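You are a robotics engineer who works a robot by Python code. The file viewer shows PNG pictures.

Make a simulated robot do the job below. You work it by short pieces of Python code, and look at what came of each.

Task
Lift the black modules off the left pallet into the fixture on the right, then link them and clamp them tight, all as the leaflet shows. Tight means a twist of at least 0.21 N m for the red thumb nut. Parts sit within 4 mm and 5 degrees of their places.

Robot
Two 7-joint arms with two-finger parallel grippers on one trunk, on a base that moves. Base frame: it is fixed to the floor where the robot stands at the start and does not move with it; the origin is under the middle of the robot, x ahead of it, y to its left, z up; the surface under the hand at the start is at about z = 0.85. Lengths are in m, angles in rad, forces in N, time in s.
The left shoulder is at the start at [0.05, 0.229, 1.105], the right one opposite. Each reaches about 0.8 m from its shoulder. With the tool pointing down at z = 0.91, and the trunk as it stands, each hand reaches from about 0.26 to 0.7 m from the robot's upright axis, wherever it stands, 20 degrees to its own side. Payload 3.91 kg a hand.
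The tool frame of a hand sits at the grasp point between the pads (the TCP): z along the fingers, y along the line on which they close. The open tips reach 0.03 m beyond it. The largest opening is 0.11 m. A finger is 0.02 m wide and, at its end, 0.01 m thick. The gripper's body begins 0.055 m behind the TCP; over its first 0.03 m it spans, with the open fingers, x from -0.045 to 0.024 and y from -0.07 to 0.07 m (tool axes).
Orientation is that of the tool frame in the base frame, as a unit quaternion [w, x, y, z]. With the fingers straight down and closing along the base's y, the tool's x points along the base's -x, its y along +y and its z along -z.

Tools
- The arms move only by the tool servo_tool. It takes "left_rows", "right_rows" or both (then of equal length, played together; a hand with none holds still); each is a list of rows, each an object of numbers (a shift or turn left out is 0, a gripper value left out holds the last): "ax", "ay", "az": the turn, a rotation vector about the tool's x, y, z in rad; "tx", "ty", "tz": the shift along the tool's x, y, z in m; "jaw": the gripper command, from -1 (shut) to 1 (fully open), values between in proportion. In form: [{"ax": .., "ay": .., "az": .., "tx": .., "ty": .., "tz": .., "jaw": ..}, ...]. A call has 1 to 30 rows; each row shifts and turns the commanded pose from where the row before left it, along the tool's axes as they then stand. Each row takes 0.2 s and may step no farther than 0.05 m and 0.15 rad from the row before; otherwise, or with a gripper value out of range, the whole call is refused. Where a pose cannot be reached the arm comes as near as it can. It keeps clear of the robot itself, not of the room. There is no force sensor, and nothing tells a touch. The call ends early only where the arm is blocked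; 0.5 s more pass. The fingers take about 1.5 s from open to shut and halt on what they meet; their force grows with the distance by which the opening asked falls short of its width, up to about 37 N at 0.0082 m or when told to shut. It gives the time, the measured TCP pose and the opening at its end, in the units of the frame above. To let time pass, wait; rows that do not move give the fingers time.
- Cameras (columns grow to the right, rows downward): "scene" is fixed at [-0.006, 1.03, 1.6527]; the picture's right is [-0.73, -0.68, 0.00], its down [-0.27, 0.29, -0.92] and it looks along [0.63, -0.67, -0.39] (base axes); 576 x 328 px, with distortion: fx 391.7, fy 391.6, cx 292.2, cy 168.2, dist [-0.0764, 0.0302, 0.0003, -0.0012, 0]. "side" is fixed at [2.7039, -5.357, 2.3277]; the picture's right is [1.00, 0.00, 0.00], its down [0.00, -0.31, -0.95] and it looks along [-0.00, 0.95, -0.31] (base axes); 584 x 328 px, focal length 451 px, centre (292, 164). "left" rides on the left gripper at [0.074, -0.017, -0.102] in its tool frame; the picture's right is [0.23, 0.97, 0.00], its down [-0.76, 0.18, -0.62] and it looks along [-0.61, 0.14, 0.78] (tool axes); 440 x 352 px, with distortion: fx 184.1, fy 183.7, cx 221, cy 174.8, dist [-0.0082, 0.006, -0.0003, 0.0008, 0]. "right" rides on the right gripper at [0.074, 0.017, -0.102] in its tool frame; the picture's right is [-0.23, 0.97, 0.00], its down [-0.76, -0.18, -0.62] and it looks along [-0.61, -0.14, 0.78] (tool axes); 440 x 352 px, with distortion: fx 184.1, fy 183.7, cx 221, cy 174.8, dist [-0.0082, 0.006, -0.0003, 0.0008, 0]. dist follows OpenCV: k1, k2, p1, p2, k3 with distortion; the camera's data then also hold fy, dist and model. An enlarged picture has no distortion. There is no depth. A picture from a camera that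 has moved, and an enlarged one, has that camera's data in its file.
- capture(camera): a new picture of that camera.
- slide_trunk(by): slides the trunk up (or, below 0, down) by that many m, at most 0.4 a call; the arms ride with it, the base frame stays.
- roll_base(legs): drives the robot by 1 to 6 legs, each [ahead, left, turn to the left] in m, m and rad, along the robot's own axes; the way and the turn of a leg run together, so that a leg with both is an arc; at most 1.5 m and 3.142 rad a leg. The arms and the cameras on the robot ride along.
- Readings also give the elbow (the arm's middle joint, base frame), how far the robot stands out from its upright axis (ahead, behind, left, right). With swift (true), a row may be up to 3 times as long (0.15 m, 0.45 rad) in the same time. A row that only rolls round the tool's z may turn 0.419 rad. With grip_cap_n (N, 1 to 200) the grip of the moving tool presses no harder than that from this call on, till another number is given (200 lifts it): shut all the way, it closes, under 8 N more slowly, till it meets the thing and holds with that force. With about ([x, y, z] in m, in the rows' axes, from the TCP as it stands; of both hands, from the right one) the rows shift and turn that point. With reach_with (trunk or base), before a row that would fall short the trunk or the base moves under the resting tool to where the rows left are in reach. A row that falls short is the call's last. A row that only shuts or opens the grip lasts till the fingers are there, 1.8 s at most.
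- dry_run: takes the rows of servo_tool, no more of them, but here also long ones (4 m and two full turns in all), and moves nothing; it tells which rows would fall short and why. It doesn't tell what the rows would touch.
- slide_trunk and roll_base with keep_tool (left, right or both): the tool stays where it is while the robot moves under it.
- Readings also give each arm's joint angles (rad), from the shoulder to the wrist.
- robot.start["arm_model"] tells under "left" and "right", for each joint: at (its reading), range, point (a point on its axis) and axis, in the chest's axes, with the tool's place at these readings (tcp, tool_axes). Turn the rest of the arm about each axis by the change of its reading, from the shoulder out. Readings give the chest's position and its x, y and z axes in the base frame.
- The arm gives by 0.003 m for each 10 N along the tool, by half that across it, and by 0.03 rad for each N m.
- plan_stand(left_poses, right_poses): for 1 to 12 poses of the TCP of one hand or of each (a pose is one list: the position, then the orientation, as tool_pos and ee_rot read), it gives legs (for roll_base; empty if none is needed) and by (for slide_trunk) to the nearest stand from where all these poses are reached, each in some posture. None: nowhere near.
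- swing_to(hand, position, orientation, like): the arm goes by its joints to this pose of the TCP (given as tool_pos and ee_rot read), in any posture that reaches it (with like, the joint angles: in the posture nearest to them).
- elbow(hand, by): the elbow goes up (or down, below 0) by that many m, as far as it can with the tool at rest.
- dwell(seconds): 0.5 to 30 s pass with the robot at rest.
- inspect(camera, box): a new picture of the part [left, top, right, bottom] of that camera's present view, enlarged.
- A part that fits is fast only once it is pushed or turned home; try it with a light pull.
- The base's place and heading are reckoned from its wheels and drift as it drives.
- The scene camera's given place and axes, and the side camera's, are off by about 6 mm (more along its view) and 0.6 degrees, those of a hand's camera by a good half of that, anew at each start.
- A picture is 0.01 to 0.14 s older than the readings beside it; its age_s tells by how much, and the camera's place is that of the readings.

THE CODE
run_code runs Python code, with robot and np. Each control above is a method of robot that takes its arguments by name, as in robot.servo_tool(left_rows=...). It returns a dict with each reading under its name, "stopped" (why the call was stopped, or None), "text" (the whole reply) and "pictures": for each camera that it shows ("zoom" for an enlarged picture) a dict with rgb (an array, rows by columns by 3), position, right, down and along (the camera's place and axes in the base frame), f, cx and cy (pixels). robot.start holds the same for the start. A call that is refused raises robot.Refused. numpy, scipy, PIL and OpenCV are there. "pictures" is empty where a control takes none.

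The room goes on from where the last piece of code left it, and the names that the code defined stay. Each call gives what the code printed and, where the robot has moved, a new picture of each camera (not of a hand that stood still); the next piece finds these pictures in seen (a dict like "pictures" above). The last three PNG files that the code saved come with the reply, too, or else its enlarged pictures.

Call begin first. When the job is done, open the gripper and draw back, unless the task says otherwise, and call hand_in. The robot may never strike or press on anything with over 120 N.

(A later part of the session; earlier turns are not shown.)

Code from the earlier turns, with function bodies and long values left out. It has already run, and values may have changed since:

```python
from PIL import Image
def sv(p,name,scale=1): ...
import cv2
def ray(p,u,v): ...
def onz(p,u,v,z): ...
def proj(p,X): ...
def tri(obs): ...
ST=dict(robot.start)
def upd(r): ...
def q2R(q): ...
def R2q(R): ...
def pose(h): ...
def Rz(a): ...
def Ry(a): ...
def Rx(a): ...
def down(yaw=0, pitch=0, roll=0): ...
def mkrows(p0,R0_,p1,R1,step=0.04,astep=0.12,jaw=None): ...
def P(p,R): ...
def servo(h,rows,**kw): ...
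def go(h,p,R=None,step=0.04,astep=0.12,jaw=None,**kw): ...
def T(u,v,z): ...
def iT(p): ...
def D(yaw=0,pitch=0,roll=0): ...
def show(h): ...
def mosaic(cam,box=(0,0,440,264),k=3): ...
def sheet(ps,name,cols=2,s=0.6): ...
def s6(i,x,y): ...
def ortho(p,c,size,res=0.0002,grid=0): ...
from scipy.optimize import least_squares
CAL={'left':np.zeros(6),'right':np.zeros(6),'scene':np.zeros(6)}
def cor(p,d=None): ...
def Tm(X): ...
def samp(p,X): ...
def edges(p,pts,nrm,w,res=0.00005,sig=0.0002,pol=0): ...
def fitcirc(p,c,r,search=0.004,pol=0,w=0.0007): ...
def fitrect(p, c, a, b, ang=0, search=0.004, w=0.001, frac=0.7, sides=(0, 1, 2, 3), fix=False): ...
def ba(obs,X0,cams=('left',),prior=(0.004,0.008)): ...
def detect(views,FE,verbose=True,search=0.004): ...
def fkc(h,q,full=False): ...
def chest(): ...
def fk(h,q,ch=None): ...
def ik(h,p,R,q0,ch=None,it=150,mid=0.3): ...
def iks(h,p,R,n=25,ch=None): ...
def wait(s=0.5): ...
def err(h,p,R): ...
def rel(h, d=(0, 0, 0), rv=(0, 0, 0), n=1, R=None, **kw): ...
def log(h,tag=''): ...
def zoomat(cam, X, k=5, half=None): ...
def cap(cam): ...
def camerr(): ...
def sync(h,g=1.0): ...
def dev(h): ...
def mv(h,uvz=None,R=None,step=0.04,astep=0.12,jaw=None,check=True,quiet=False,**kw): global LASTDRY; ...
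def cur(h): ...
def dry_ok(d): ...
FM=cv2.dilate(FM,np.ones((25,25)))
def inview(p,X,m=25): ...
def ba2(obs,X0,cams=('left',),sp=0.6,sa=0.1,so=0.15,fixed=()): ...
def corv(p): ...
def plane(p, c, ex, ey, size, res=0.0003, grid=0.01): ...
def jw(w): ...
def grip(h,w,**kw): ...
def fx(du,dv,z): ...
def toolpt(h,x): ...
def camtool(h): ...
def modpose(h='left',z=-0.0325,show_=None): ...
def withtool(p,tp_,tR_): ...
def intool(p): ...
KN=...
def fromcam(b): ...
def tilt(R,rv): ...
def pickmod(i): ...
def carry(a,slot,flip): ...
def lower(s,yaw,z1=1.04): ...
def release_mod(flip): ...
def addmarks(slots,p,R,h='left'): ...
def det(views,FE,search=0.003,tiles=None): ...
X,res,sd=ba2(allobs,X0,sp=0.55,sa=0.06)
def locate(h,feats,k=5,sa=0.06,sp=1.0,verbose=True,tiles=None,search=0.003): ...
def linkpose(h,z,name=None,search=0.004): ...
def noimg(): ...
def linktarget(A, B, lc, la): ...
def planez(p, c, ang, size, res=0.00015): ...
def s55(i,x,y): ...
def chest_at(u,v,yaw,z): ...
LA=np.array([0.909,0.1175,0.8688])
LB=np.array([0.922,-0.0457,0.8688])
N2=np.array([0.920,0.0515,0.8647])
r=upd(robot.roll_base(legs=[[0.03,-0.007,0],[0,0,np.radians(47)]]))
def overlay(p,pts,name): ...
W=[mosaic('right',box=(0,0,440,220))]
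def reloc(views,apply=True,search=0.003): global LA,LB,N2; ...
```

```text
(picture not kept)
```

```python
def holes(h,z,axis_ang,c0=(0,0),name=None,search=0.005,box=None,k=4,half=0.023,r=0.005):
    m=mosaic(h,box=box or (150,50,300,215),k=k);q=intool(m);e=Rz(axis_ang)[:,0];c0=np.array([c0[0],c0[1],z])
    c1,r1,e1=fitcirc(q,c0-half*e,r,search=search)
    c2,r2,e2=fitcirc(q,c1+2*half*e,r,search=0.003)
    o=iT(q['position']);sc=2*half/np.linalg.norm(c2-c1);d=c2-c1;ang=np.degrees(np.arctan2(d[1],d[0]))
    c=o+((c1+c2)/2-o)*sc
    print('holes',np.round(c1*1000,1),np.round(c2*1000,1),'r',round(r1*1000,2),round(r2*1000,2),'res',round(e1,2),round(e2,2),'| centre',np.round(c*1000,1),'ang',round(ang,2))
    if name: sheet([m['rgb'],plane(q,c0,[0,-1,0],[1,0,0],(0.11,0.10),0.00016,0.005)],name,s=1)
    return c,ang,m
mv('right',(0.895,0.06,0.96),D(-248),step=0.03)
mv('right',(LA[0],LA[1],0.925),step=0.015);wait()
c,ang,m=holes('right',0.8688-0.925,90,name='a.png')
r=robot.inspect(camera='scene',box=[270,130,370,230]); sv(r['pictures']['zoom'],'b.png',2)
```

```text
right cmd [0.895 0.06  0.96 ] dev mm [-3.2 -1.2 -0.6] deg [-0.05  0.16 -0.15] w 0.095 q [ 2.06  1.4  -2.22  1.24 -1.44  1.44  1.81]
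right cmd [0.9101 0.1181 0.925 ] dev mm [-3.   0.2 -0.4] deg [-0.   -0.   -0.15] w 0.095 q [ 1.87  1.21 -2.22  1.11 -1.3   1.3   1.84]
holes [ -1.6 -25.5 -56.2] [ -1.6  20.4 -56.2] r 5.02 5.01 res 0.05 0.07 | centre [ -1.5  -2.6 -56.4] ang 90.02
at 281 s; pictures: scene, right, side, a.png, b.png
```

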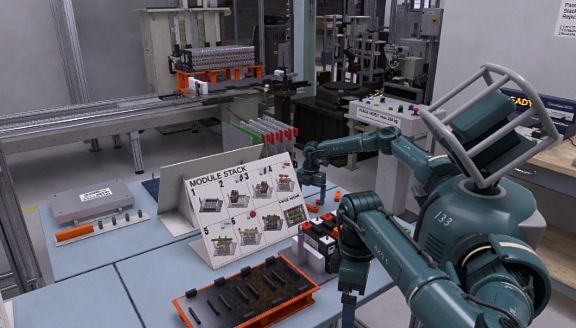

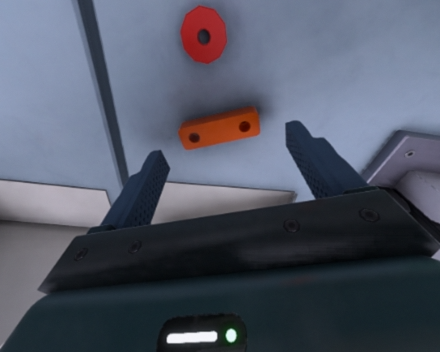

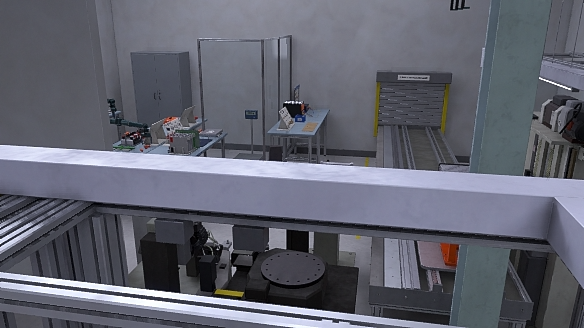

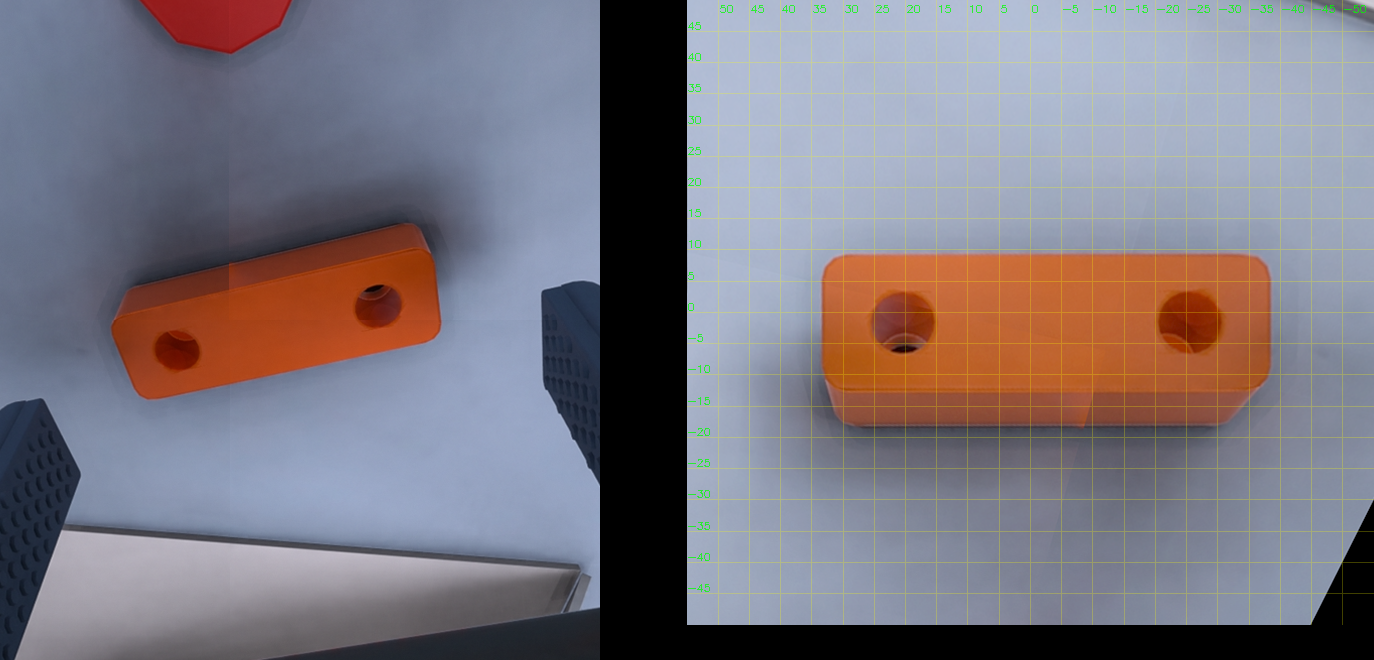

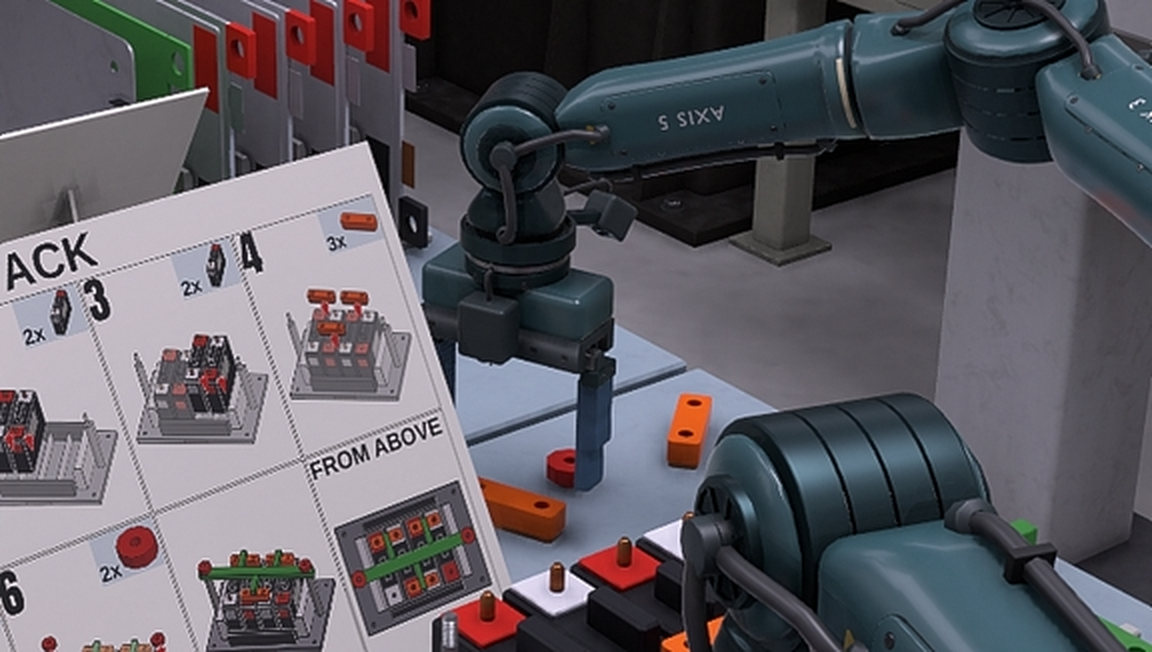

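```python
d=Rz(-248)@np.array([c[0],c[1],0])
mv('right',cur('right')*[1,1,0]+d*0.8+[0,0,0.884],step=0.012)
c,ang,m=holes('right',0.8688-0.884,90,box=(140,70,290,215))
assert abs(c[0])<0.004 and abs(c[1])<0.005
grip('right',0);wait()
mv('right',cur('right')+[0,0,0.03],step=0.012)
mv('right',cur('right')+[-0.01,-0.05,0.02],step=0.02)
lc,la,m=holes('right',c[2],90,box=(140,70,290,215),name='a.png')
```

```text
right cmd [0.9124 0.1177 0.884 ] dev mm [-2.2 -0.9  1. ] deg [ 0.16  0.05 -0.15] w 0.095 q [ 1.74  1.18 -2.18  1.05 -1.27  1.22  1.81]
holes [  0.2 -21.9 -15.2] [  0.   23.5 -15.2] r 4.88 4.83 res 0.06 0.08 | centre [  1.    0.6 -16.6] ang 90.2
right width 0.0709
right cmd [0.9124 0.1177 0.914 ] dev mm [-1.4 -0.6 -0.6] deg [ 0.1  -0.06 -0.15] w 0.0709 q [ 1.72  1.21 -2.07  1.07 -1.35  1.29  1.83]
right cmd [0.9024 0.0677 0.934 ] dev mm [-1.6  0.6  0.4] deg [ 0.1  -0.06  0.01] w 0.0709 q [ 1.81  1.36 -2.05  1.18 -1.43  1.36  1.79]
holes [  1.1 -22.7 -16.6] [  1.1  23.2 -16.6] r 4.97 4.91 res 0.05 0.05 | centre [  1.3   0.2 -17. ] ang 90.06
at 286 s; pictures: scene, right, side, a.png
```

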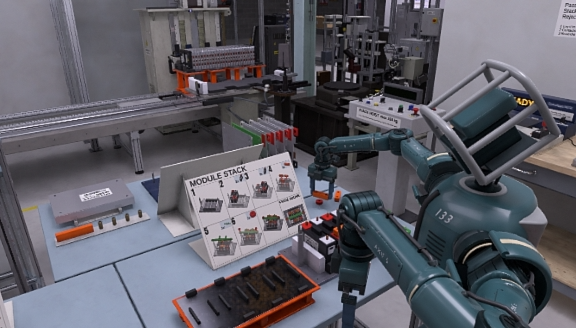

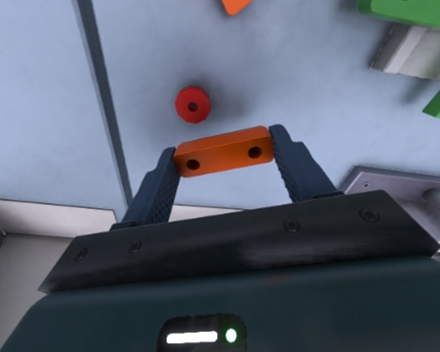

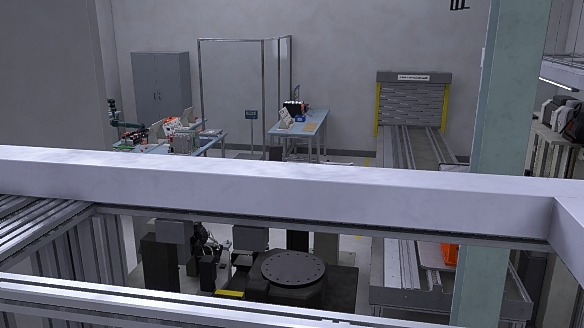

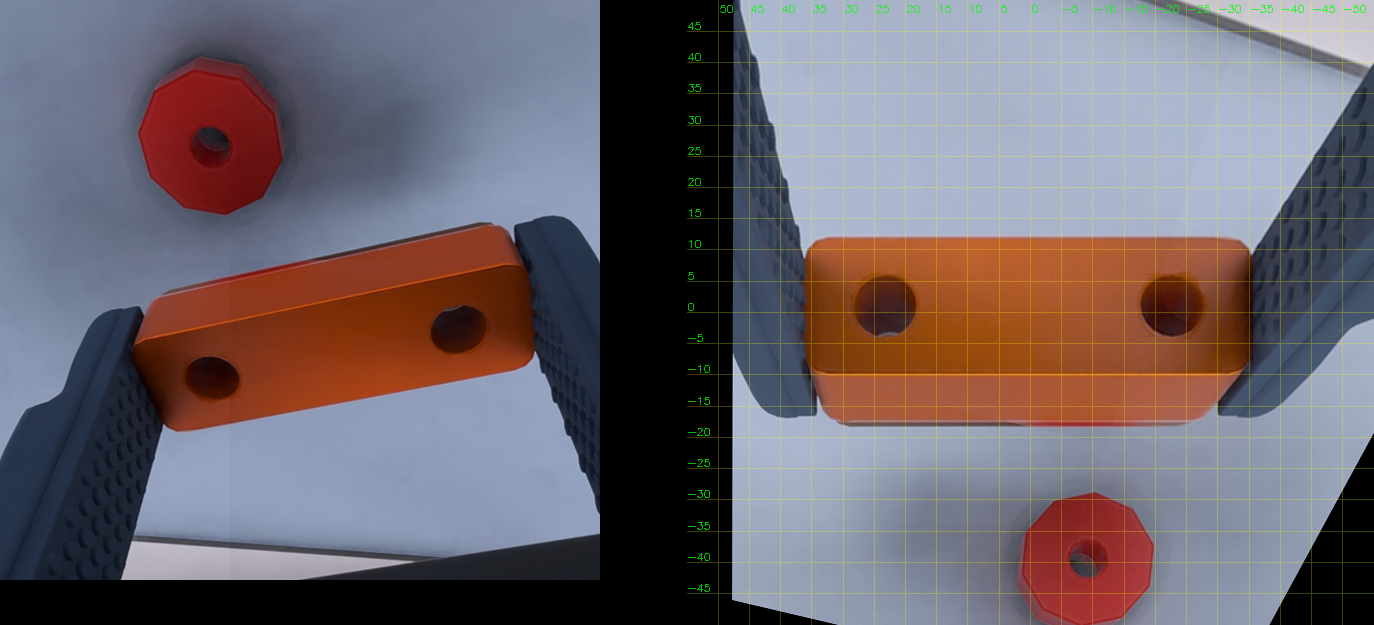

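```python
t,yaw=linktarget(X['sb1'],X['sb2'],lc,la);print(t,yaw)
mv('right',(0.83,0.06,1.06),D(-215),step=0.03)
mv('right',(0.71,0.20,1.06),D(yaw),step=0.03)
mv('right',(t[0],t[1],1.05),D(yaw),step=0.02)
wait();tl=[];p,R=locate('right',KN,tiles=tl)
mv('right',(t[0],t[1],t[2]+0.020+0.005),step=0.012);wait()
p,R=locate('right',KN,tiles=tl);print(np.round((iT(p)-t)*1000,1))
sheet(tl,'b.png',cols=12,s=1);sv(mosaic('right',box=(110,0,330,220),k=4),'a.png')
```

```text
[0.6847 0.2933 0.9959] -178.4521622477493
right cmd [0.83 0.06 1.06] dev mm [0.6 3.  0.8] deg [-0.25 -0.06 -0.03] w 0.0709 q [ 2.05  1.56 -1.8   1.56 -1.57  1.82  1.42]
right cmd [0.71 0.2  1.06] dev mm [-0.2  3.8  0.2] deg [ 0.1   0.13 -0.21] w 0.0709 q [ 2.01  1.37 -1.82  1.96 -1.42  1.7   1.4 ]
right cmd [0.6847 0.2933 1.05  ] dev mm [-0.1  1.8 -2.9] deg [-0.   -0.   -0.21] w 0.0709 q [ 1.92  1.08 -1.8   1.87 -1.39  1.6   1.57]
locate BL:0.1 BR:0.1 sb1:0.2 sb2:0.1 sb3:0.1 sb4:0.2 | true-cmd [ 1.1  1.1 -2.1] deg [ 0.06  0.2  -0.12] | cam-cmd [ 2.7  3.4 -3.3]
right cmd [0.6847 0.2933 1.0209] dev mm [ 0.5  0.8 -0.1] deg [-0.   -0.   -0.21] w 0.0709 q [ 1.9   1.09 -1.86  1.89 -1.42  1.52  1.57]
locate BL:0.1 BR:0.1 sb4:0.2 | true-cmd [ 0.6  1.1 -0.1] deg [ 0.03  0.26 -0.12] | cam-cmd [ 0.2  1.9 -0. ]
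[ 0.6  1.1 24.9]
at 292 s; pictures: scene, right, side, b.png, a.png
```

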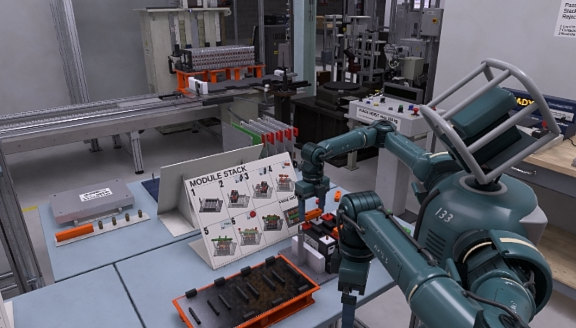

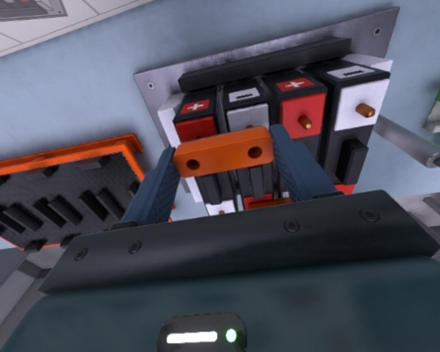

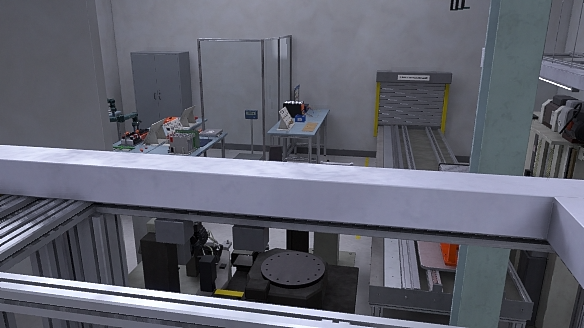

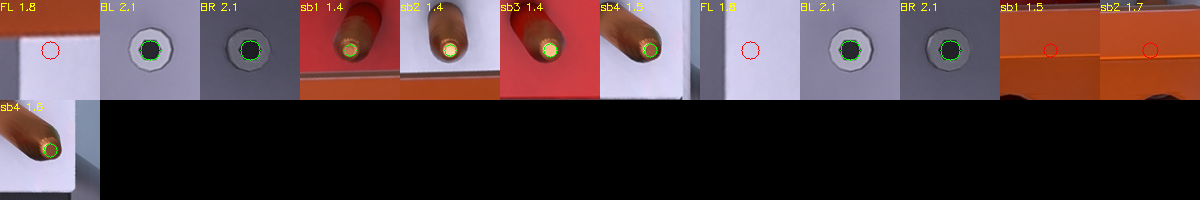

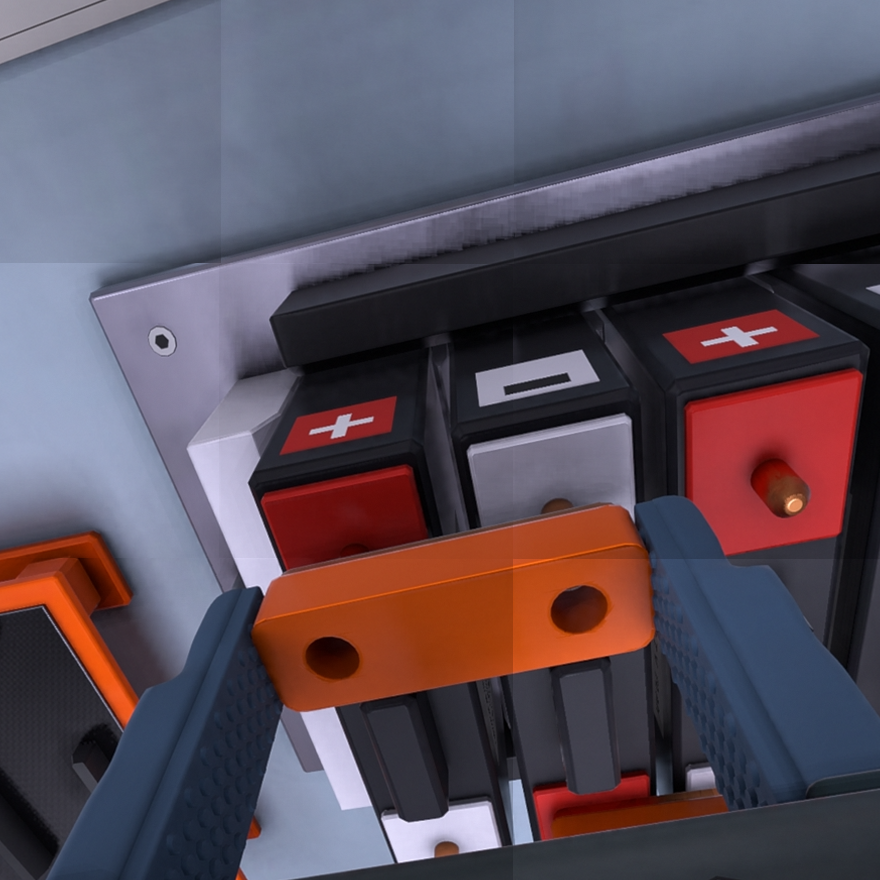

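```python
def seat(h,t,yaw,K,zs,e0,zend):
    t1=t.copy();t1[:2]-=e0[:2]
    for z in zs:
        mv(h,(t1[0],t1[1],z),D(yaw),step=0.003,quiet=True)
        p,R=locate(h,K,search=0.002);e=iT(p)-[t[0],t[1],z];print('  z',round(z,4),'true',round(iT(p)[2],4),'err',np.round(e*1000,1))
        if e[2]>0.0035:
            print('held up');break
        if z>zend+0.004: t1[:2]-=0.5*e[:2]
    return t1
K2={n:KN[n] for n in('BL','BR','sb3','sb4')}
t1=seat('right',t,yaw,K2,(1.017,1.012,1.006,1.001,0.998),np.array([0.0005,0.0011]),1.001)
lc2,la2,m=holes('right',lc[2],90,box=(140,70,290,215),name='a.png')
```

```text
locate BL:0.1 BR:0.1 sb4:0.3 | true-cmd [-0.3  0.5  0.2] deg [ 0.01  0.17 -0.12] | cam-cmd [0.1 2.3 0.4]
  z 1.017 true 1.0172 err [-0.8 -0.6  0.2]
locate BL:0.1 BR:0.2 sb4:0.2 | true-cmd [ 0.   0.  -0.3] deg [ 0.09  0.2  -0.13] | cam-cmd [ 1.1  0.9 -0.5]
  z 1.012 true 1.0117 err [-0.1 -0.8 -0.3]
locate BL:0.1 BR:0.2 sb4:0.2 | true-cmd [ 0.7  0.5 -0.5] deg [ 0.03  0.2  -0.09] | cam-cmd [ 0.1  0.5 -1. ]
  z 1.006 true 1.0055 err [ 0.6  0.1 -0.5]
locate BL:0.0 BR:0.2 sb4:0.2 | true-cmd [ 0.6 -0.  -0.3] deg [ 0.04  0.24 -0.11] | cam-cmd [ 0.7  1.9 -0.5]
  z 1.001 true 1.0007 err [ 0.2 -0.5 -0.3]
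locate BL:0.0 BR:0.3 sb4:0.2 | true-cmd [0.6 0.2 2.6] deg [ 0.04  0.11 -0.11] | cam-cmd [0.6 2.1 2.5]
  z 0.998 true 1.0006 err [ 0.2 -0.3  2.6]
holes [  1.3 -22.7 -17. ] [  1.3  23.3 -17. ] r 4.95 4.99 res 0.09 0.05 | centre [  1.3   0.3 -17. ] ang 89.97
at 296 s; pictures: scene, right, side, a.png
```

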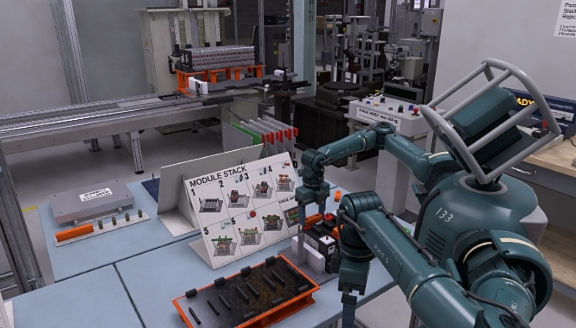

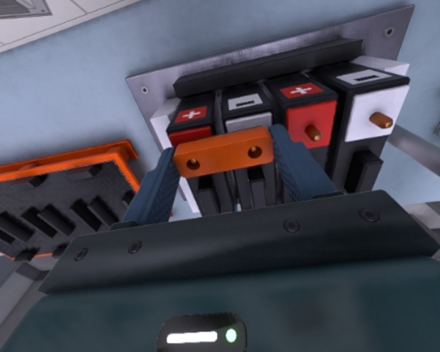

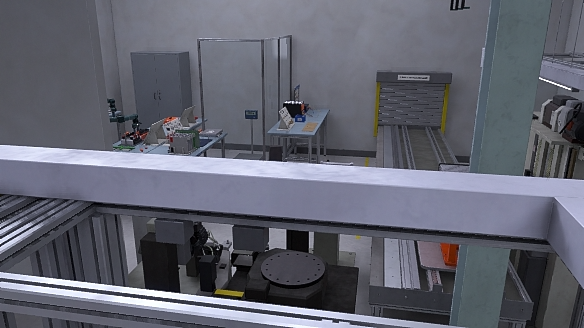

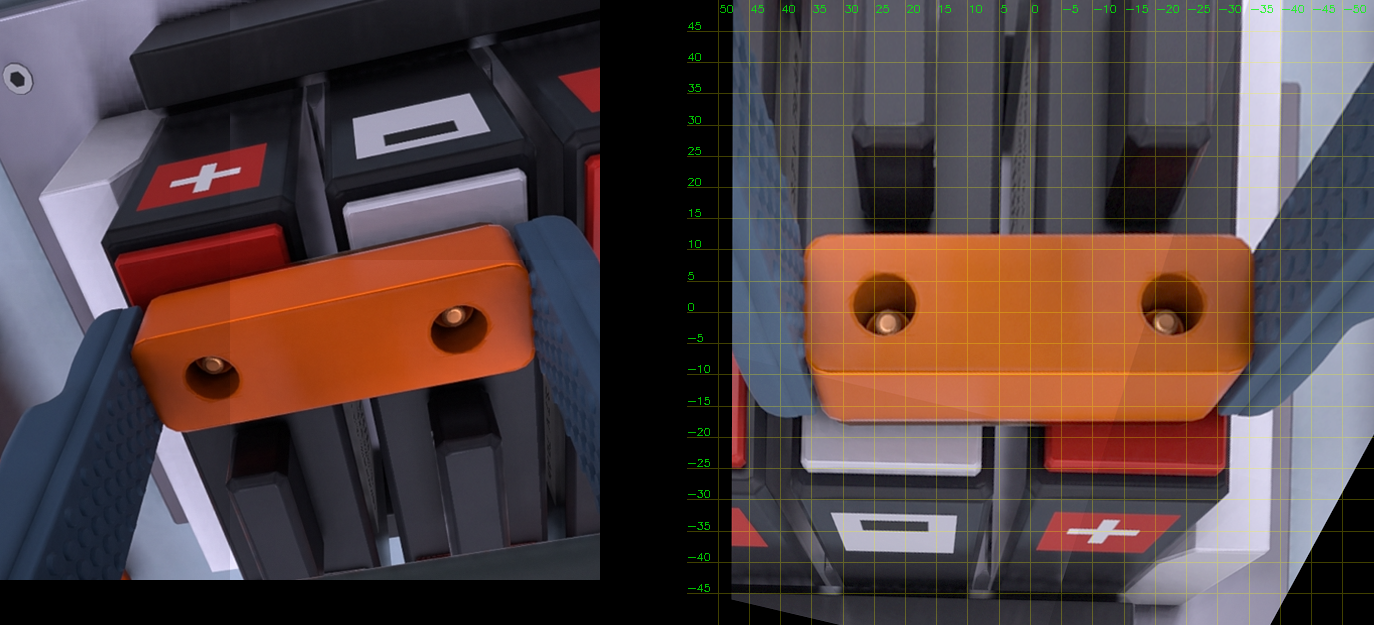

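```python
mv('right',cur('right')+[0,0,0.002],quiet=True)
grip('right',0.083);wait()
mv('right',cur('right')+[0,0,0.025],step=0.012,quiet=True);mv('right',cur('right')*[1,1,0]+[0,0,1.065],step=0.03)
for n in('sb1','sb2'): KN.pop(n)
mv('right',(0.74,0.15,1.065),D(-120),jaw=jw(0.045))
mv('right',(0.86,-0.02,1.03),D(-49.2))
mv('right',(LB[0],LB[1],0.925),D(-49.2),step=0.03);wait()
c,ang,m=holes('right',0.8688-0.925,0,name='a.png',box=(165,40,275,215))
```

```text
right width 0.083
right cmd [0.6843 0.2928 1.065 ] dev mm [-1.9  1.   0.5] deg [-0.   -0.   -0.21] w 0.083 q [ 1.95  1.08 -1.79  1.87 -1.36  1.64  1.57]
right cmd [0.74  0.15  1.065] dev mm [-2.  -0.2 -1.2] deg [0.21 0.29 0.2 ] w 0.0448 q [ 1.96  1.51 -1.73  1.92 -1.47  1.78  0.19]
right cmd [ 0.86 -0.02  1.03] dev mm [-2.1  0.4  1.9] deg [-0.   -0.    0.27] w 0.0448 q [ 1.87  1.66 -1.67  1.39 -1.63  1.76 -1.74]
right cmd [ 0.9235 -0.0451  0.925 ] dev mm [-2.1 -1.4 -2. ] deg [0.15 0.07 0.11] w 0.0448 q [ 1.61  1.47 -1.85  0.95 -1.42  1.38 -2.  ]
holes [-21.7   3.6 -56.2] [ 24.8   3.6 -56.2] r 5.1 5.07 res 0.04 0.05 | centre [  0.8   3.7 -54.7] ang 0.07
at 306 s; pictures: scene, right, side, a.png
```

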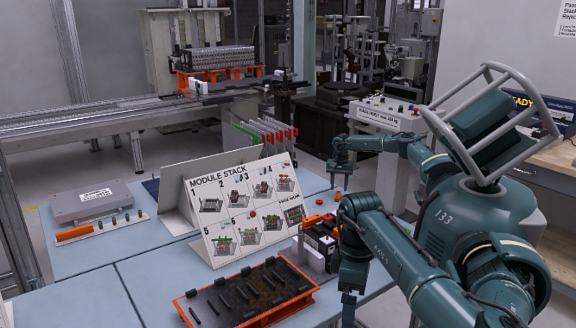

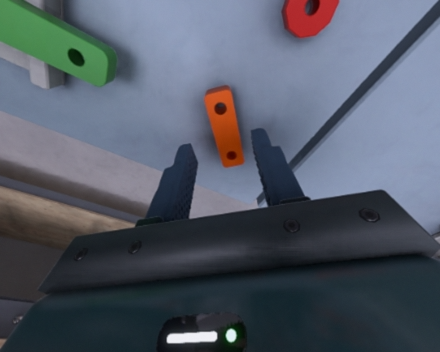

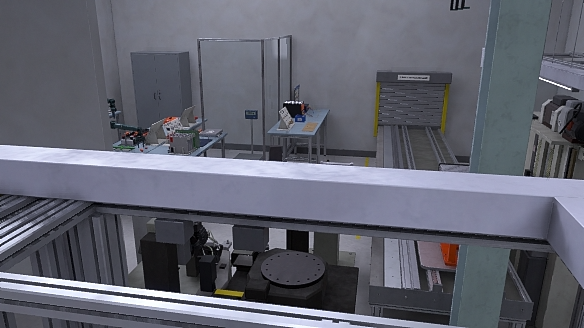

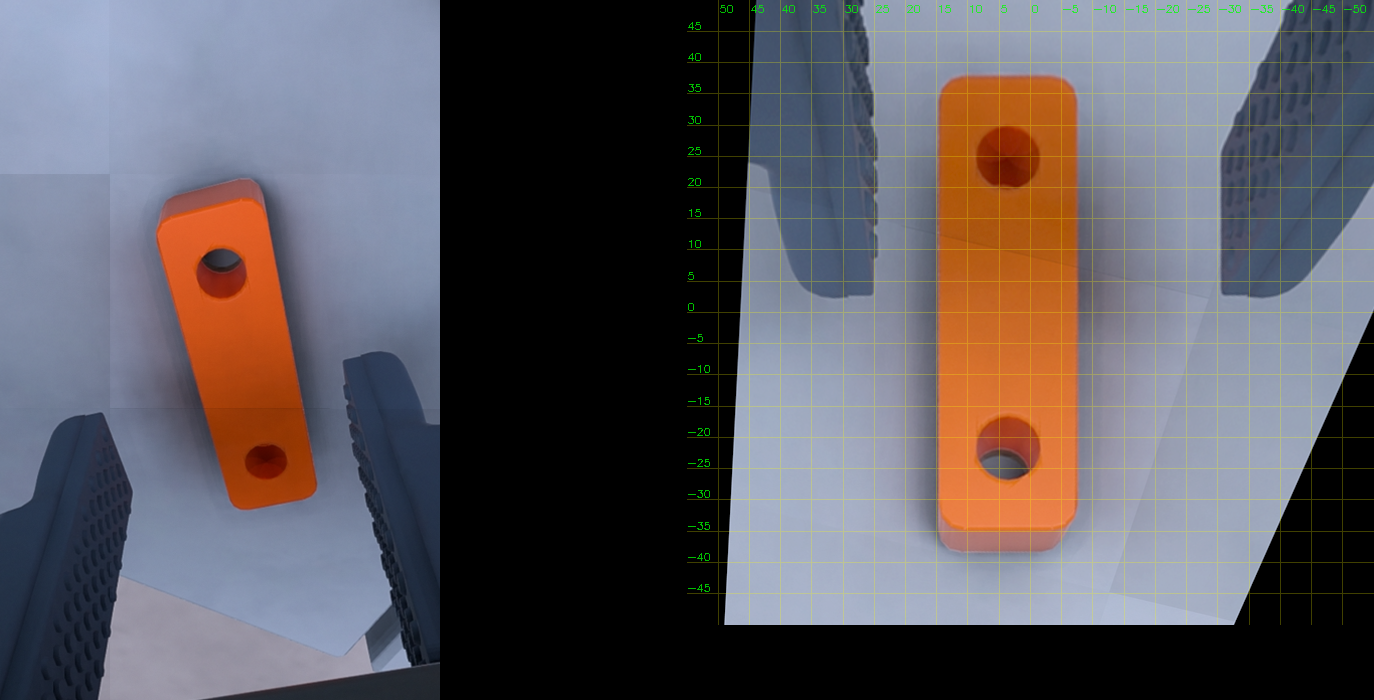

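```python
d=Rz(-49.2)@np.array([c[0],c[1],0])
mv('right',cur('right')*[1,1,0]+d*0.8+[0,0,0.885],step=0.012)
c,ang,m=holes('right',0.8688-0.885,0,box=(165,70,275,215))
assert abs(c[0])<0.004 and abs(c[1])<0.004
grip('right',0);wait()
mv('right',cur('right')+[0,0,0.04],step=0.012)
lc,la,m=holes('right',c[2],0,box=(165,70,275,215),name='c.png')
t,yaw=linktarget(X['sb3'],X['sb4'],lc,la);print(t,yaw)
mv('right',(0.86,0.0,1.03),D(-70),step=0.03)
mv('right',(0.76,0.10,1.065),D(yaw),step=0.03)
mv('right',(t[0],t[1],1.06),D(yaw),step=0.02)
wait();tl=[];p,R=locate('right',KN,tiles=tl)
mv('right',(t[0],t[1],t[2]+0.020+0.005),step=0.012);wait()
p,R=locate('right',KN,tiles=tl);print(np.round((iT(p)-t)*1000,1))
sheet(tl,'b.png',cols=12,s=1);sv(mosaic('right',box=(60,0,380,220),k=3),'a.png')
```

```text
right cmd [ 0.9262 -0.0437  0.885 ] dev mm [-1.9 -1.3 -0.4] deg [-0.   -0.    0.11] w 0.0448 q [ 1.49  1.42 -1.88  0.89 -1.33  1.27 -2.03]
holes [-22.1  -0.2 -16.2] [ 24.   -0.1 -16.2] r 5.03 5.0 res 0.05 0.05 | centre [  0.9  -0.1 -16.1] ang 0.05
right width 0.0208
right cmd [ 0.9262 -0.0437  0.925 ] dev mm [-1.1  2.4  1.5] deg [0.04 0.11 0.11] w 0.0208 q [ 1.59  1.46 -1.81  0.93 -1.44  1.4  -2.  ]
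holes [-22.    0.3 -16.1] [ 24.1   0.3 -16.1] r 5.03 5.0 res 0.03 0.04 | centre [  0.9   0.4 -15.8] ang 0.03
[0.6833 0.203  0.9944] -89.57979644914181
right cmd [0.86 0.   1.03] dev mm [ 0.  -0.5  0.4] deg [-0.01 -0.26 -0.19] w 0.0208 q [ 1.77  1.63 -1.59  1.41 -1.61  1.74 -1.32]
right cmd [0.76  0.1   1.065] dev mm [-0.2 -0.4 -0.2] deg [0.16 0.02 0.16] w 0.0208 q [ 1.75  1.62 -1.48  1.86 -1.49  1.84 -0.5 ]
right cmd [0.6833 0.203  1.06  ] dev mm [-0.4  0.3 -0.9] deg [0.16 0.02 0.16] w 0.0208 q [ 1.7   1.38 -1.44  2.05 -1.43  1.78 -0.07]
locate BR:0.0 nut:0.0 | true-cmd [ 0.6  1.  -0.3] deg [0.09 0.14 0.24] | cam-cmd [ 0.6  2.9 -1.1]
right cmd [0.6833 0.203  1.0194] dev mm [-1.4 -0.5  2. ] deg [0.16 0.02 0.16] w 0.0208 q [ 1.62  1.4  -1.48  2.09 -1.5   1.68 -0.08]
locate  | true-cmd [-1.3  0.5  0.1] deg [0.1  0.15 0.26] | cam-cmd [-1.3  0.5  0.1]
[-1.3  0.5 25.1]
at 317 s; pictures: scene, right, side, c.png, b.png, a.png
```

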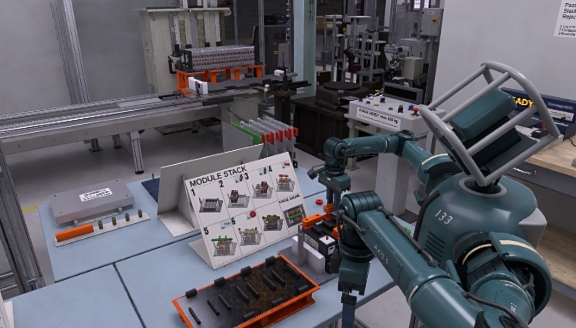

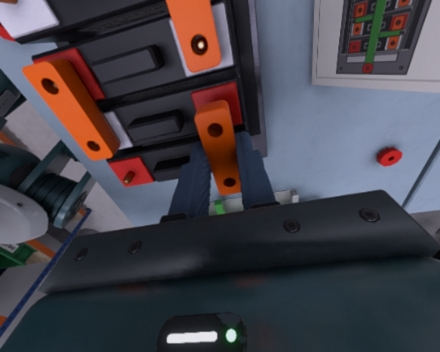

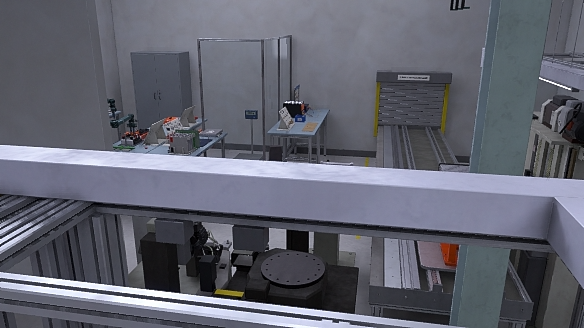

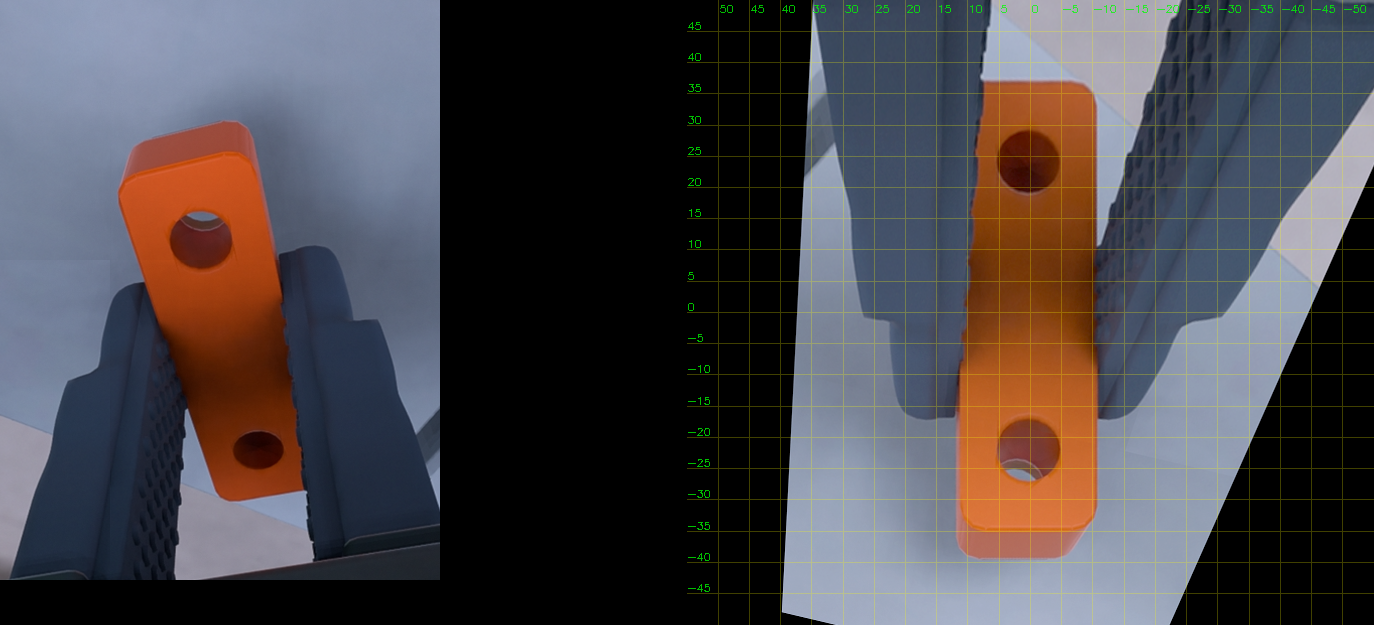

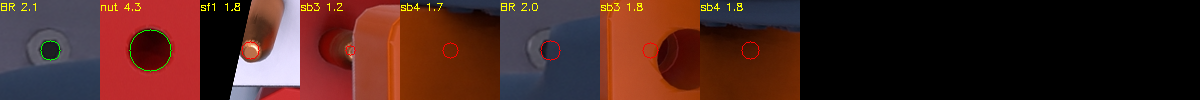

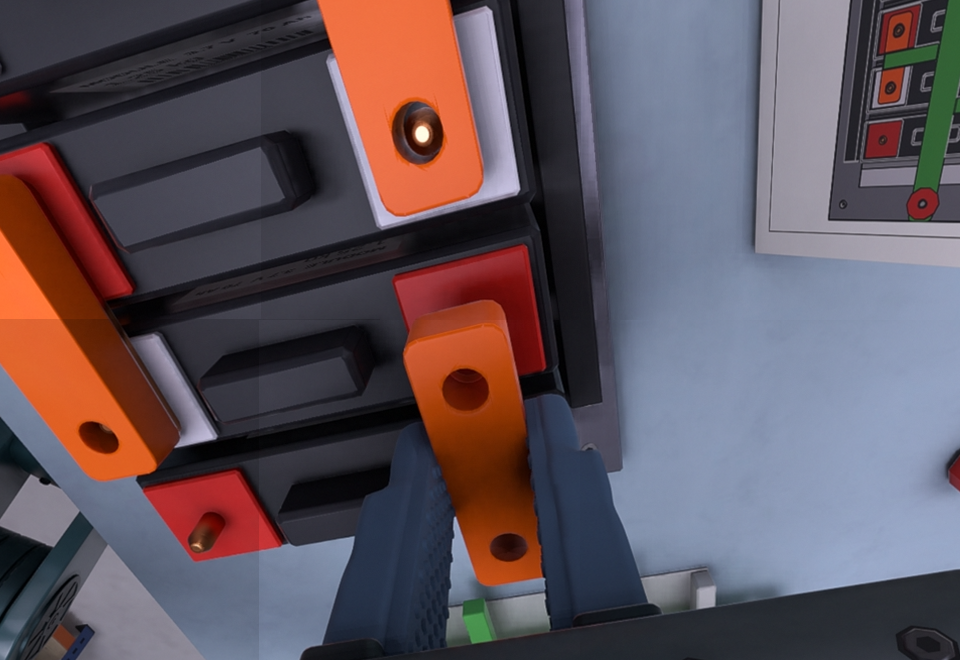

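```python
FM_open=FM.copy()
FM_body=np.zeros((792,1320),np.uint8);cv2.fillPoly(FM_body,[np.array([[215,550],[130,580],[0,792],[1320,792],[1040,665]])],1);FM_body=cv2.dilate(FM_body,np.ones((25,25)))
FM=FM_body
K3={'sb2':('c',X['sb2'],0.0015,-1),'sf4':KN['sf4']}
tl=[];p,R=locate('right',K3,tiles=tl,search=0.002);e=iT(p)-t;print(np.round(e*1000,1));sheet(tl,'b.png',cols=6,s=2)
assert np.abs(e[:2]).max()<0.003
t1=seat('right',t,yaw-0.2,K3,(1.016,1.011,1.005,1.000,0.997),e,1.0)
lc2,la2,m=holes('right',lc[2],0,box=(165,70,275,215),name='a.png')
```

```text
locate sb2:0.0 sf4:0.0 | true-cmd [-0.4  0.2  0.9] deg [0.1  0.16 0.26] | cam-cmd [-1.3  0.5  0.1]
[-0.4  0.2 25.9]
locate sb2:0.1 sf4:0.2 | true-cmd [-0.5  0.2  0.3] deg [-0.    0.11 -0.12] | cam-cmd [-1.1  1.1 -0.1]
  z 1.016 true 1.0163 err [-0.2  0.1  0.3]
locate sb2:0.0 sf4:0.0 | true-cmd [-1.2  0.2  0.2] deg [0.13 0.03 0.04] | cam-cmd [-0.4  0.3 -0.2]
  z 1.011 true 1.0112 err [-0.8 -0.1  0.2]
locate sb2:0.0 sf4:0.0 | true-cmd [-1.   0.8  0. ] deg [ 0.03  0.13 -0.01] | cam-cmd [-1.5  1.2 -0.2]
  z 1.005 true 1.005 err [-0.2  0.6  0. ]
locate sb2:0.0 sf4:0.0 | true-cmd [0.  0.6 0.7] deg [ 0.2   0.13 -0.01] | cam-cmd [0.5 2.1 0.4]
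  z 1.0 true 1.0007 err [0.9 0.2 0.7]
locate sb2:0.0 | true-cmd [-0.5  0.3  3.5] deg [-0.09 -0.   -0.03] | cam-cmd [-0.6  2.   3.4]
  z 0.997 true 1.0005 err [ 0.5 -0.2  3.5]
holes [-22.2   0.3 -15.8] [ 23.8   0.4 -15.8] r 4.95 4.98 res 0.05 0.01 | centre [  0.8   0.3 -15.8] ang 0.03
at 321 s; pictures: scene, right, side, b.png, a.png
```

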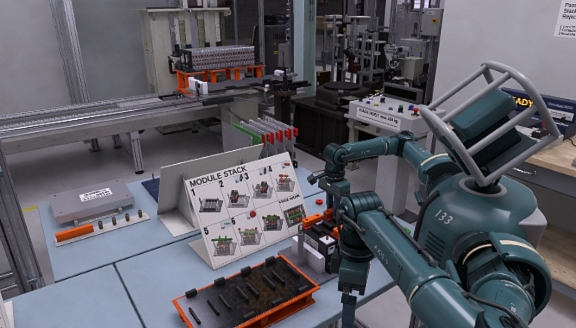

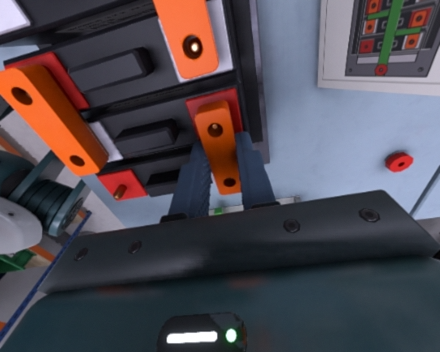

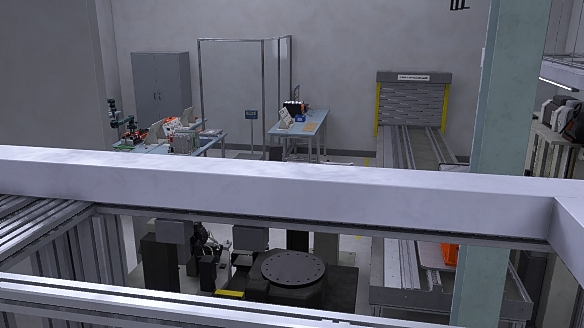

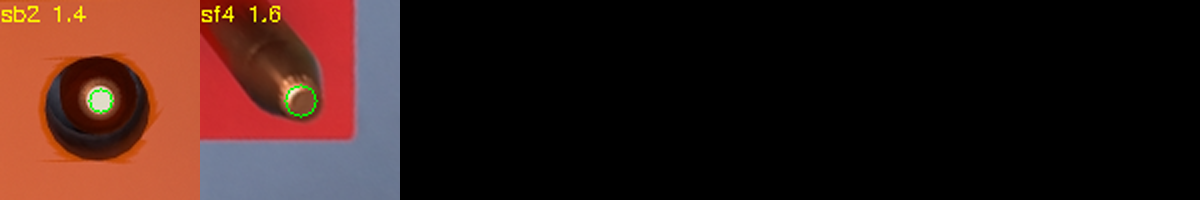

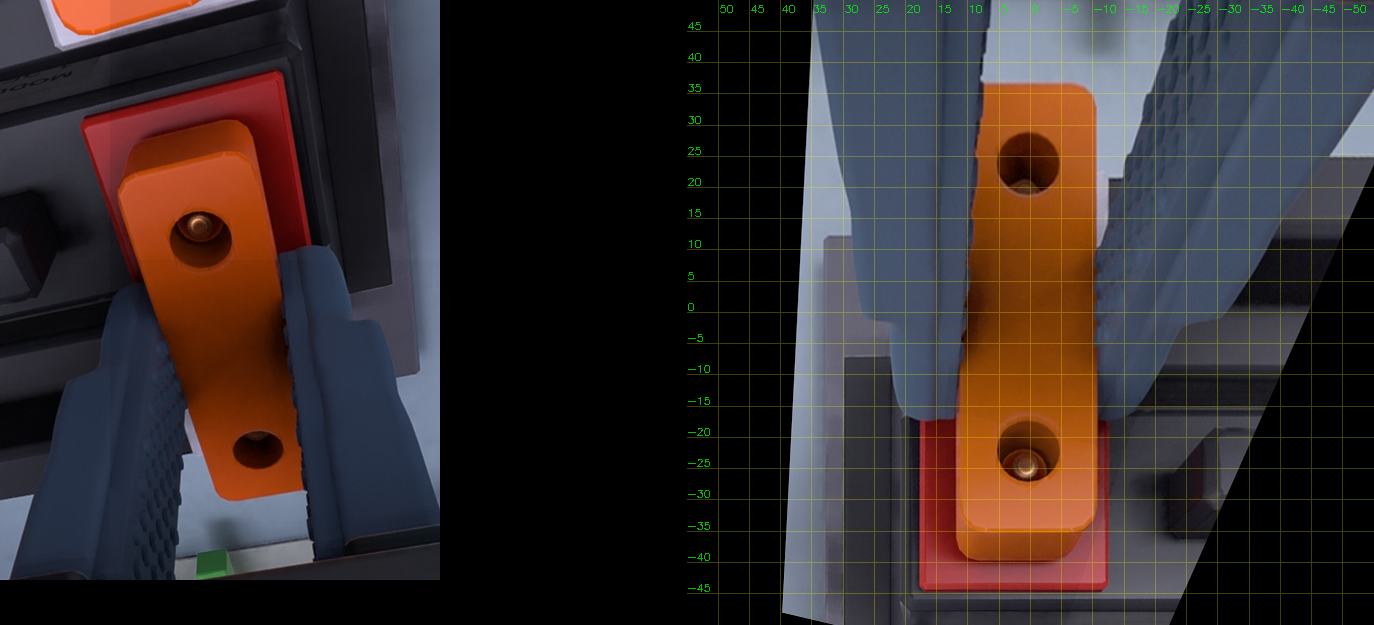

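```python
mv('right',cur('right')+[0,0,0.0025],quiet=True)
grip('right',0.034);wait()
mv('right',cur('right')+[0,0,0.025],step=0.012,quiet=True);mv('right',cur('right')*[1,1,0]+[0,0,1.065],step=0.03)
for n in('sb3','sb4'): KN.pop(n)
def nutpose(h,z,name=None,search=0.005,c0=(0,0),m=None,q=None):
    if q is None:
        m=mosaic(h,box=(180,60,270,200) if h=='left' else (170,60,260,200),k=5);q=intool(m)
    c,r,e=fitcirc(q,[c0[0],c0[1],z],0.0043,search=search)
    a=np.radians(np.arange(0,360,3.));N=np.stack([np.cos(a),np.sin(a),0*a],1)
    s,g=edges(q,c+0.0153*N,N,0.0014);rr=0.0153+s
    def f(x,ph=None):
        pts=rr[:,None]*N[:,:2]-x[:2];an=np.arctan2(pts[:,1],pts[:,0]);dd=(an-x[3]+np.pi/10)%(np.pi/5)-np.pi/10
        return (np.linalg.norm(pts,axis=1)*np.cos(dd)-x[2])*1000
    best=min((least_squares(f,[0,0,0.015,np.radians(p0)],loss='cauchy',f_scale=0.05,x_scale=[1e-3,1e-3,1e-3,0.1]) for p0 in range(0,36,6)),key=lambda s:s.cost)
    x=best.x;ang=(np.degrees(x[3])-90+18)%36-18
    print('nut hole',np.round(c*1000,1),'r',round(r*1000,2),'res',round(e,2),'| outline shift',np.round(x[:2]*1000,1),'apothem',round(x[2]*1000,2),'flat ang',round(ang,1),'inl',round(float((abs(best.fun)<0.1).mean()),2))
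    if name: sheet([m['rgb'],plane(q,[c[0],c[1],z],[0,-1,0],[1,0,0],(0.06,0.06),0.0001,0.005)],name,s=1)
    return c,ang,x[2]
mv('right',(0.78,0.10,1.06),D(-60),jaw=jw(0.05))
mv('right',(0.88,0.045,1.0),D(-20))
mv('right',(N2[0],N2[1],0.92),D(-20),step=0.03);wait()
c,ang,ap=nutpose('right',0.8647-0.92,'a.png')
```

```text
right width 0.0342
right cmd [0.6842 0.2025 1.065 ] dev mm [-2.3 -1.8 -1.7] deg [ 0.07  0.09 -0.12] w 0.0342 q [ 1.69  1.39 -1.43  2.06 -1.42  1.79 -0.06]
right cmd [0.78 0.1  1.06] dev mm [-5.1  0.5  1.9] deg [0.1  0.21 0.03] w 0.0499 q [ 1.64  1.59 -1.38  1.8  -1.51  1.82 -1.06]
right cmd [0.88  0.045 1.   ] dev mm [-2.8  1.1  0.6] deg [0.13 0.22 0.02] w 0.0499 q [ 1.5   1.5  -1.44  1.32 -1.59  1.63 -2.15]
right cmd [0.9212 0.0521 0.92  ] dev mm [-3.4  2.2 -0.1] deg [ 0.02  0.23 -0.09] w 0.0499 q [ 1.35  1.34 -1.5   1.04 -1.54  1.42 -2.27]
nut hole [ -5.2   2.  -55.3] r 3.6 res 0.27 | outline shift [-0.4  0.1] apothem 14.88 flat ang -0.1 inl 0.18
at 329 s; pictures: scene, right, side, a.png
```

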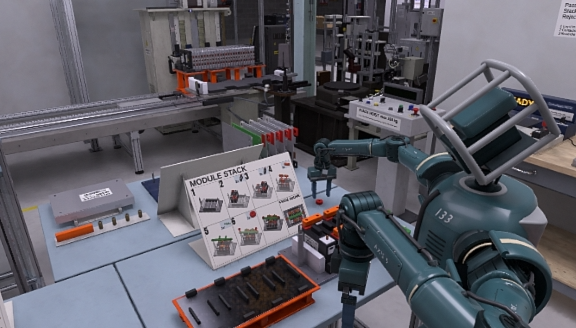

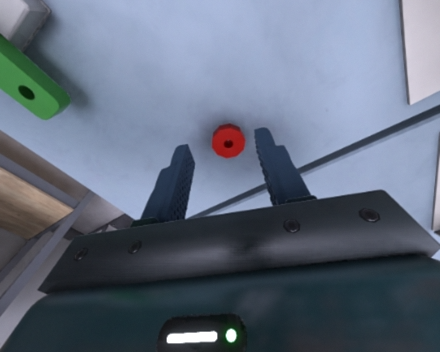

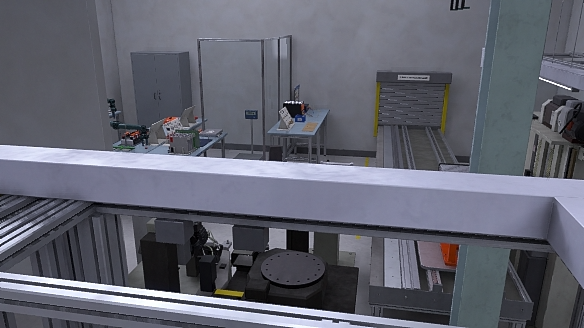

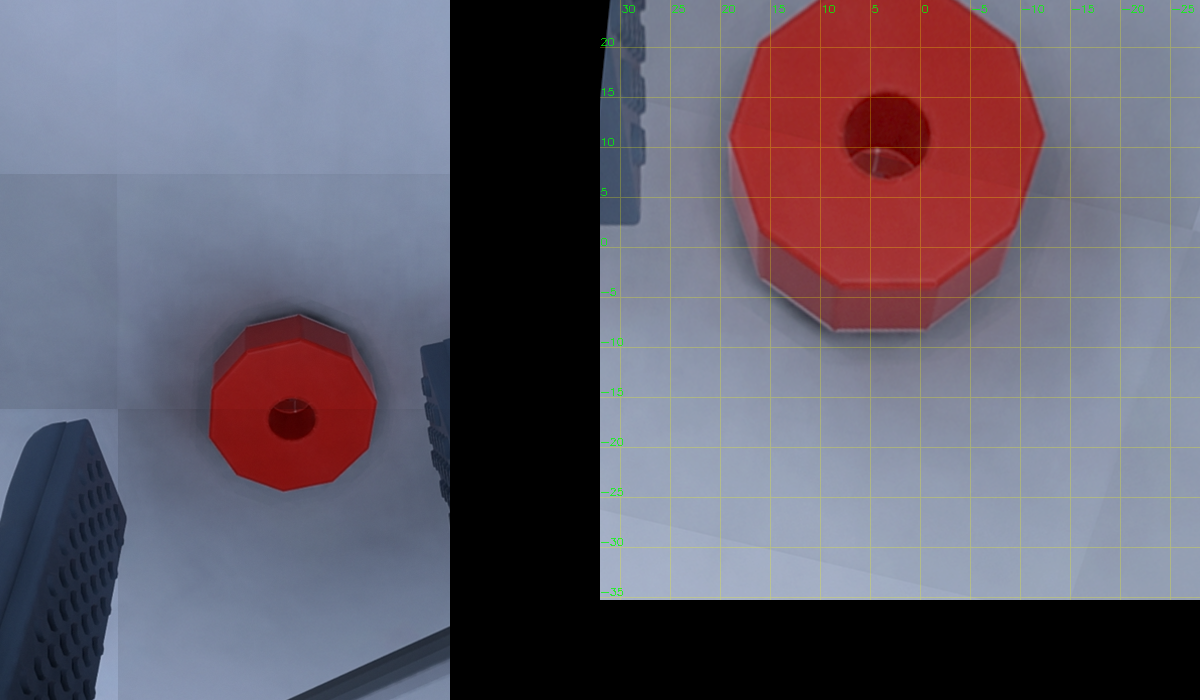

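```python
c,ang,ap=nutpose('right',0.8647-0.92,c0=(0.011,0.003))
if ang>0: ang-=36
d=Rz(-20)@np.array([c[0],c[1],0]);yn=-20+ang
mv('right',cur('right')+d,D(yn),step=0.012)
c,ang,ap=nutpose('right',0.8647-0.92)
d=Rz(yn)@np.array([c[0],c[1],0])
mv('right',cur('right')*[1,1,0]+d*0.7+[0,0,0.8825],step=0.012)
c,ang,ap=nutpose('right',0.8647-0.8825)
assert abs(c[0])<0.004 and abs(c[1])<0.004
grip('right',0);wait()
mv('right',cur('right')+[0,0,0.04],step=0.012)
nc,ang,ap=nutpose('right',0.8647-0.8825,'a.png')
```

```text
nut hole [ 11.3   3.3 -55.3] r 4.33 res 0.04 | outline shift [-0.1 -0. ] apothem 15.11 flat ang -17.8 inl 0.78
right cmd [0.933  0.0514 0.92  ] dev mm [-1.9  1.4  0.3] deg [ 0.05  0.22 -0.2 ] w 0.0499 q [ 1.34  1.3  -1.48  0.95 -1.54  1.43 -2.01]
nut hole [  0.4   0.7 -55.3] r 4.38 res 0.03 | outline shift [-0.2  0. ] apothem 15.23 flat ang -0.1 inl 0.89
right cmd [0.9335 0.0516 0.8825] dev mm [-2.2  2.  -0.9] deg [ 0.05  0.22 -0.09] w 0.0499 q [ 1.26  1.26 -1.5   0.89 -1.5   1.34 -2.04]
nut hole [ -0.3  -0.3 -17.8] r 4.37 res 0.05 | outline shift [-0.1  0.1] apothem 15.28 flat ang -0.1 inl 0.73
right width 0.0309
right cmd [0.9335 0.0516 0.9225] dev mm [-1.   0.5  0.2] deg [0.05 0.22 0.16] w 0.0309 q [ 1.34  1.29 -1.47  0.94 -1.55  1.44 -2.02]
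nut hole [ -0.3   0.3 -17.8] r 4.4 res 0.01 | outline shift [-0.1  0. ] apothem 15.37 flat ang -0.0 inl 0.62
at 333 s; pictures: scene, right, side, a.png
```

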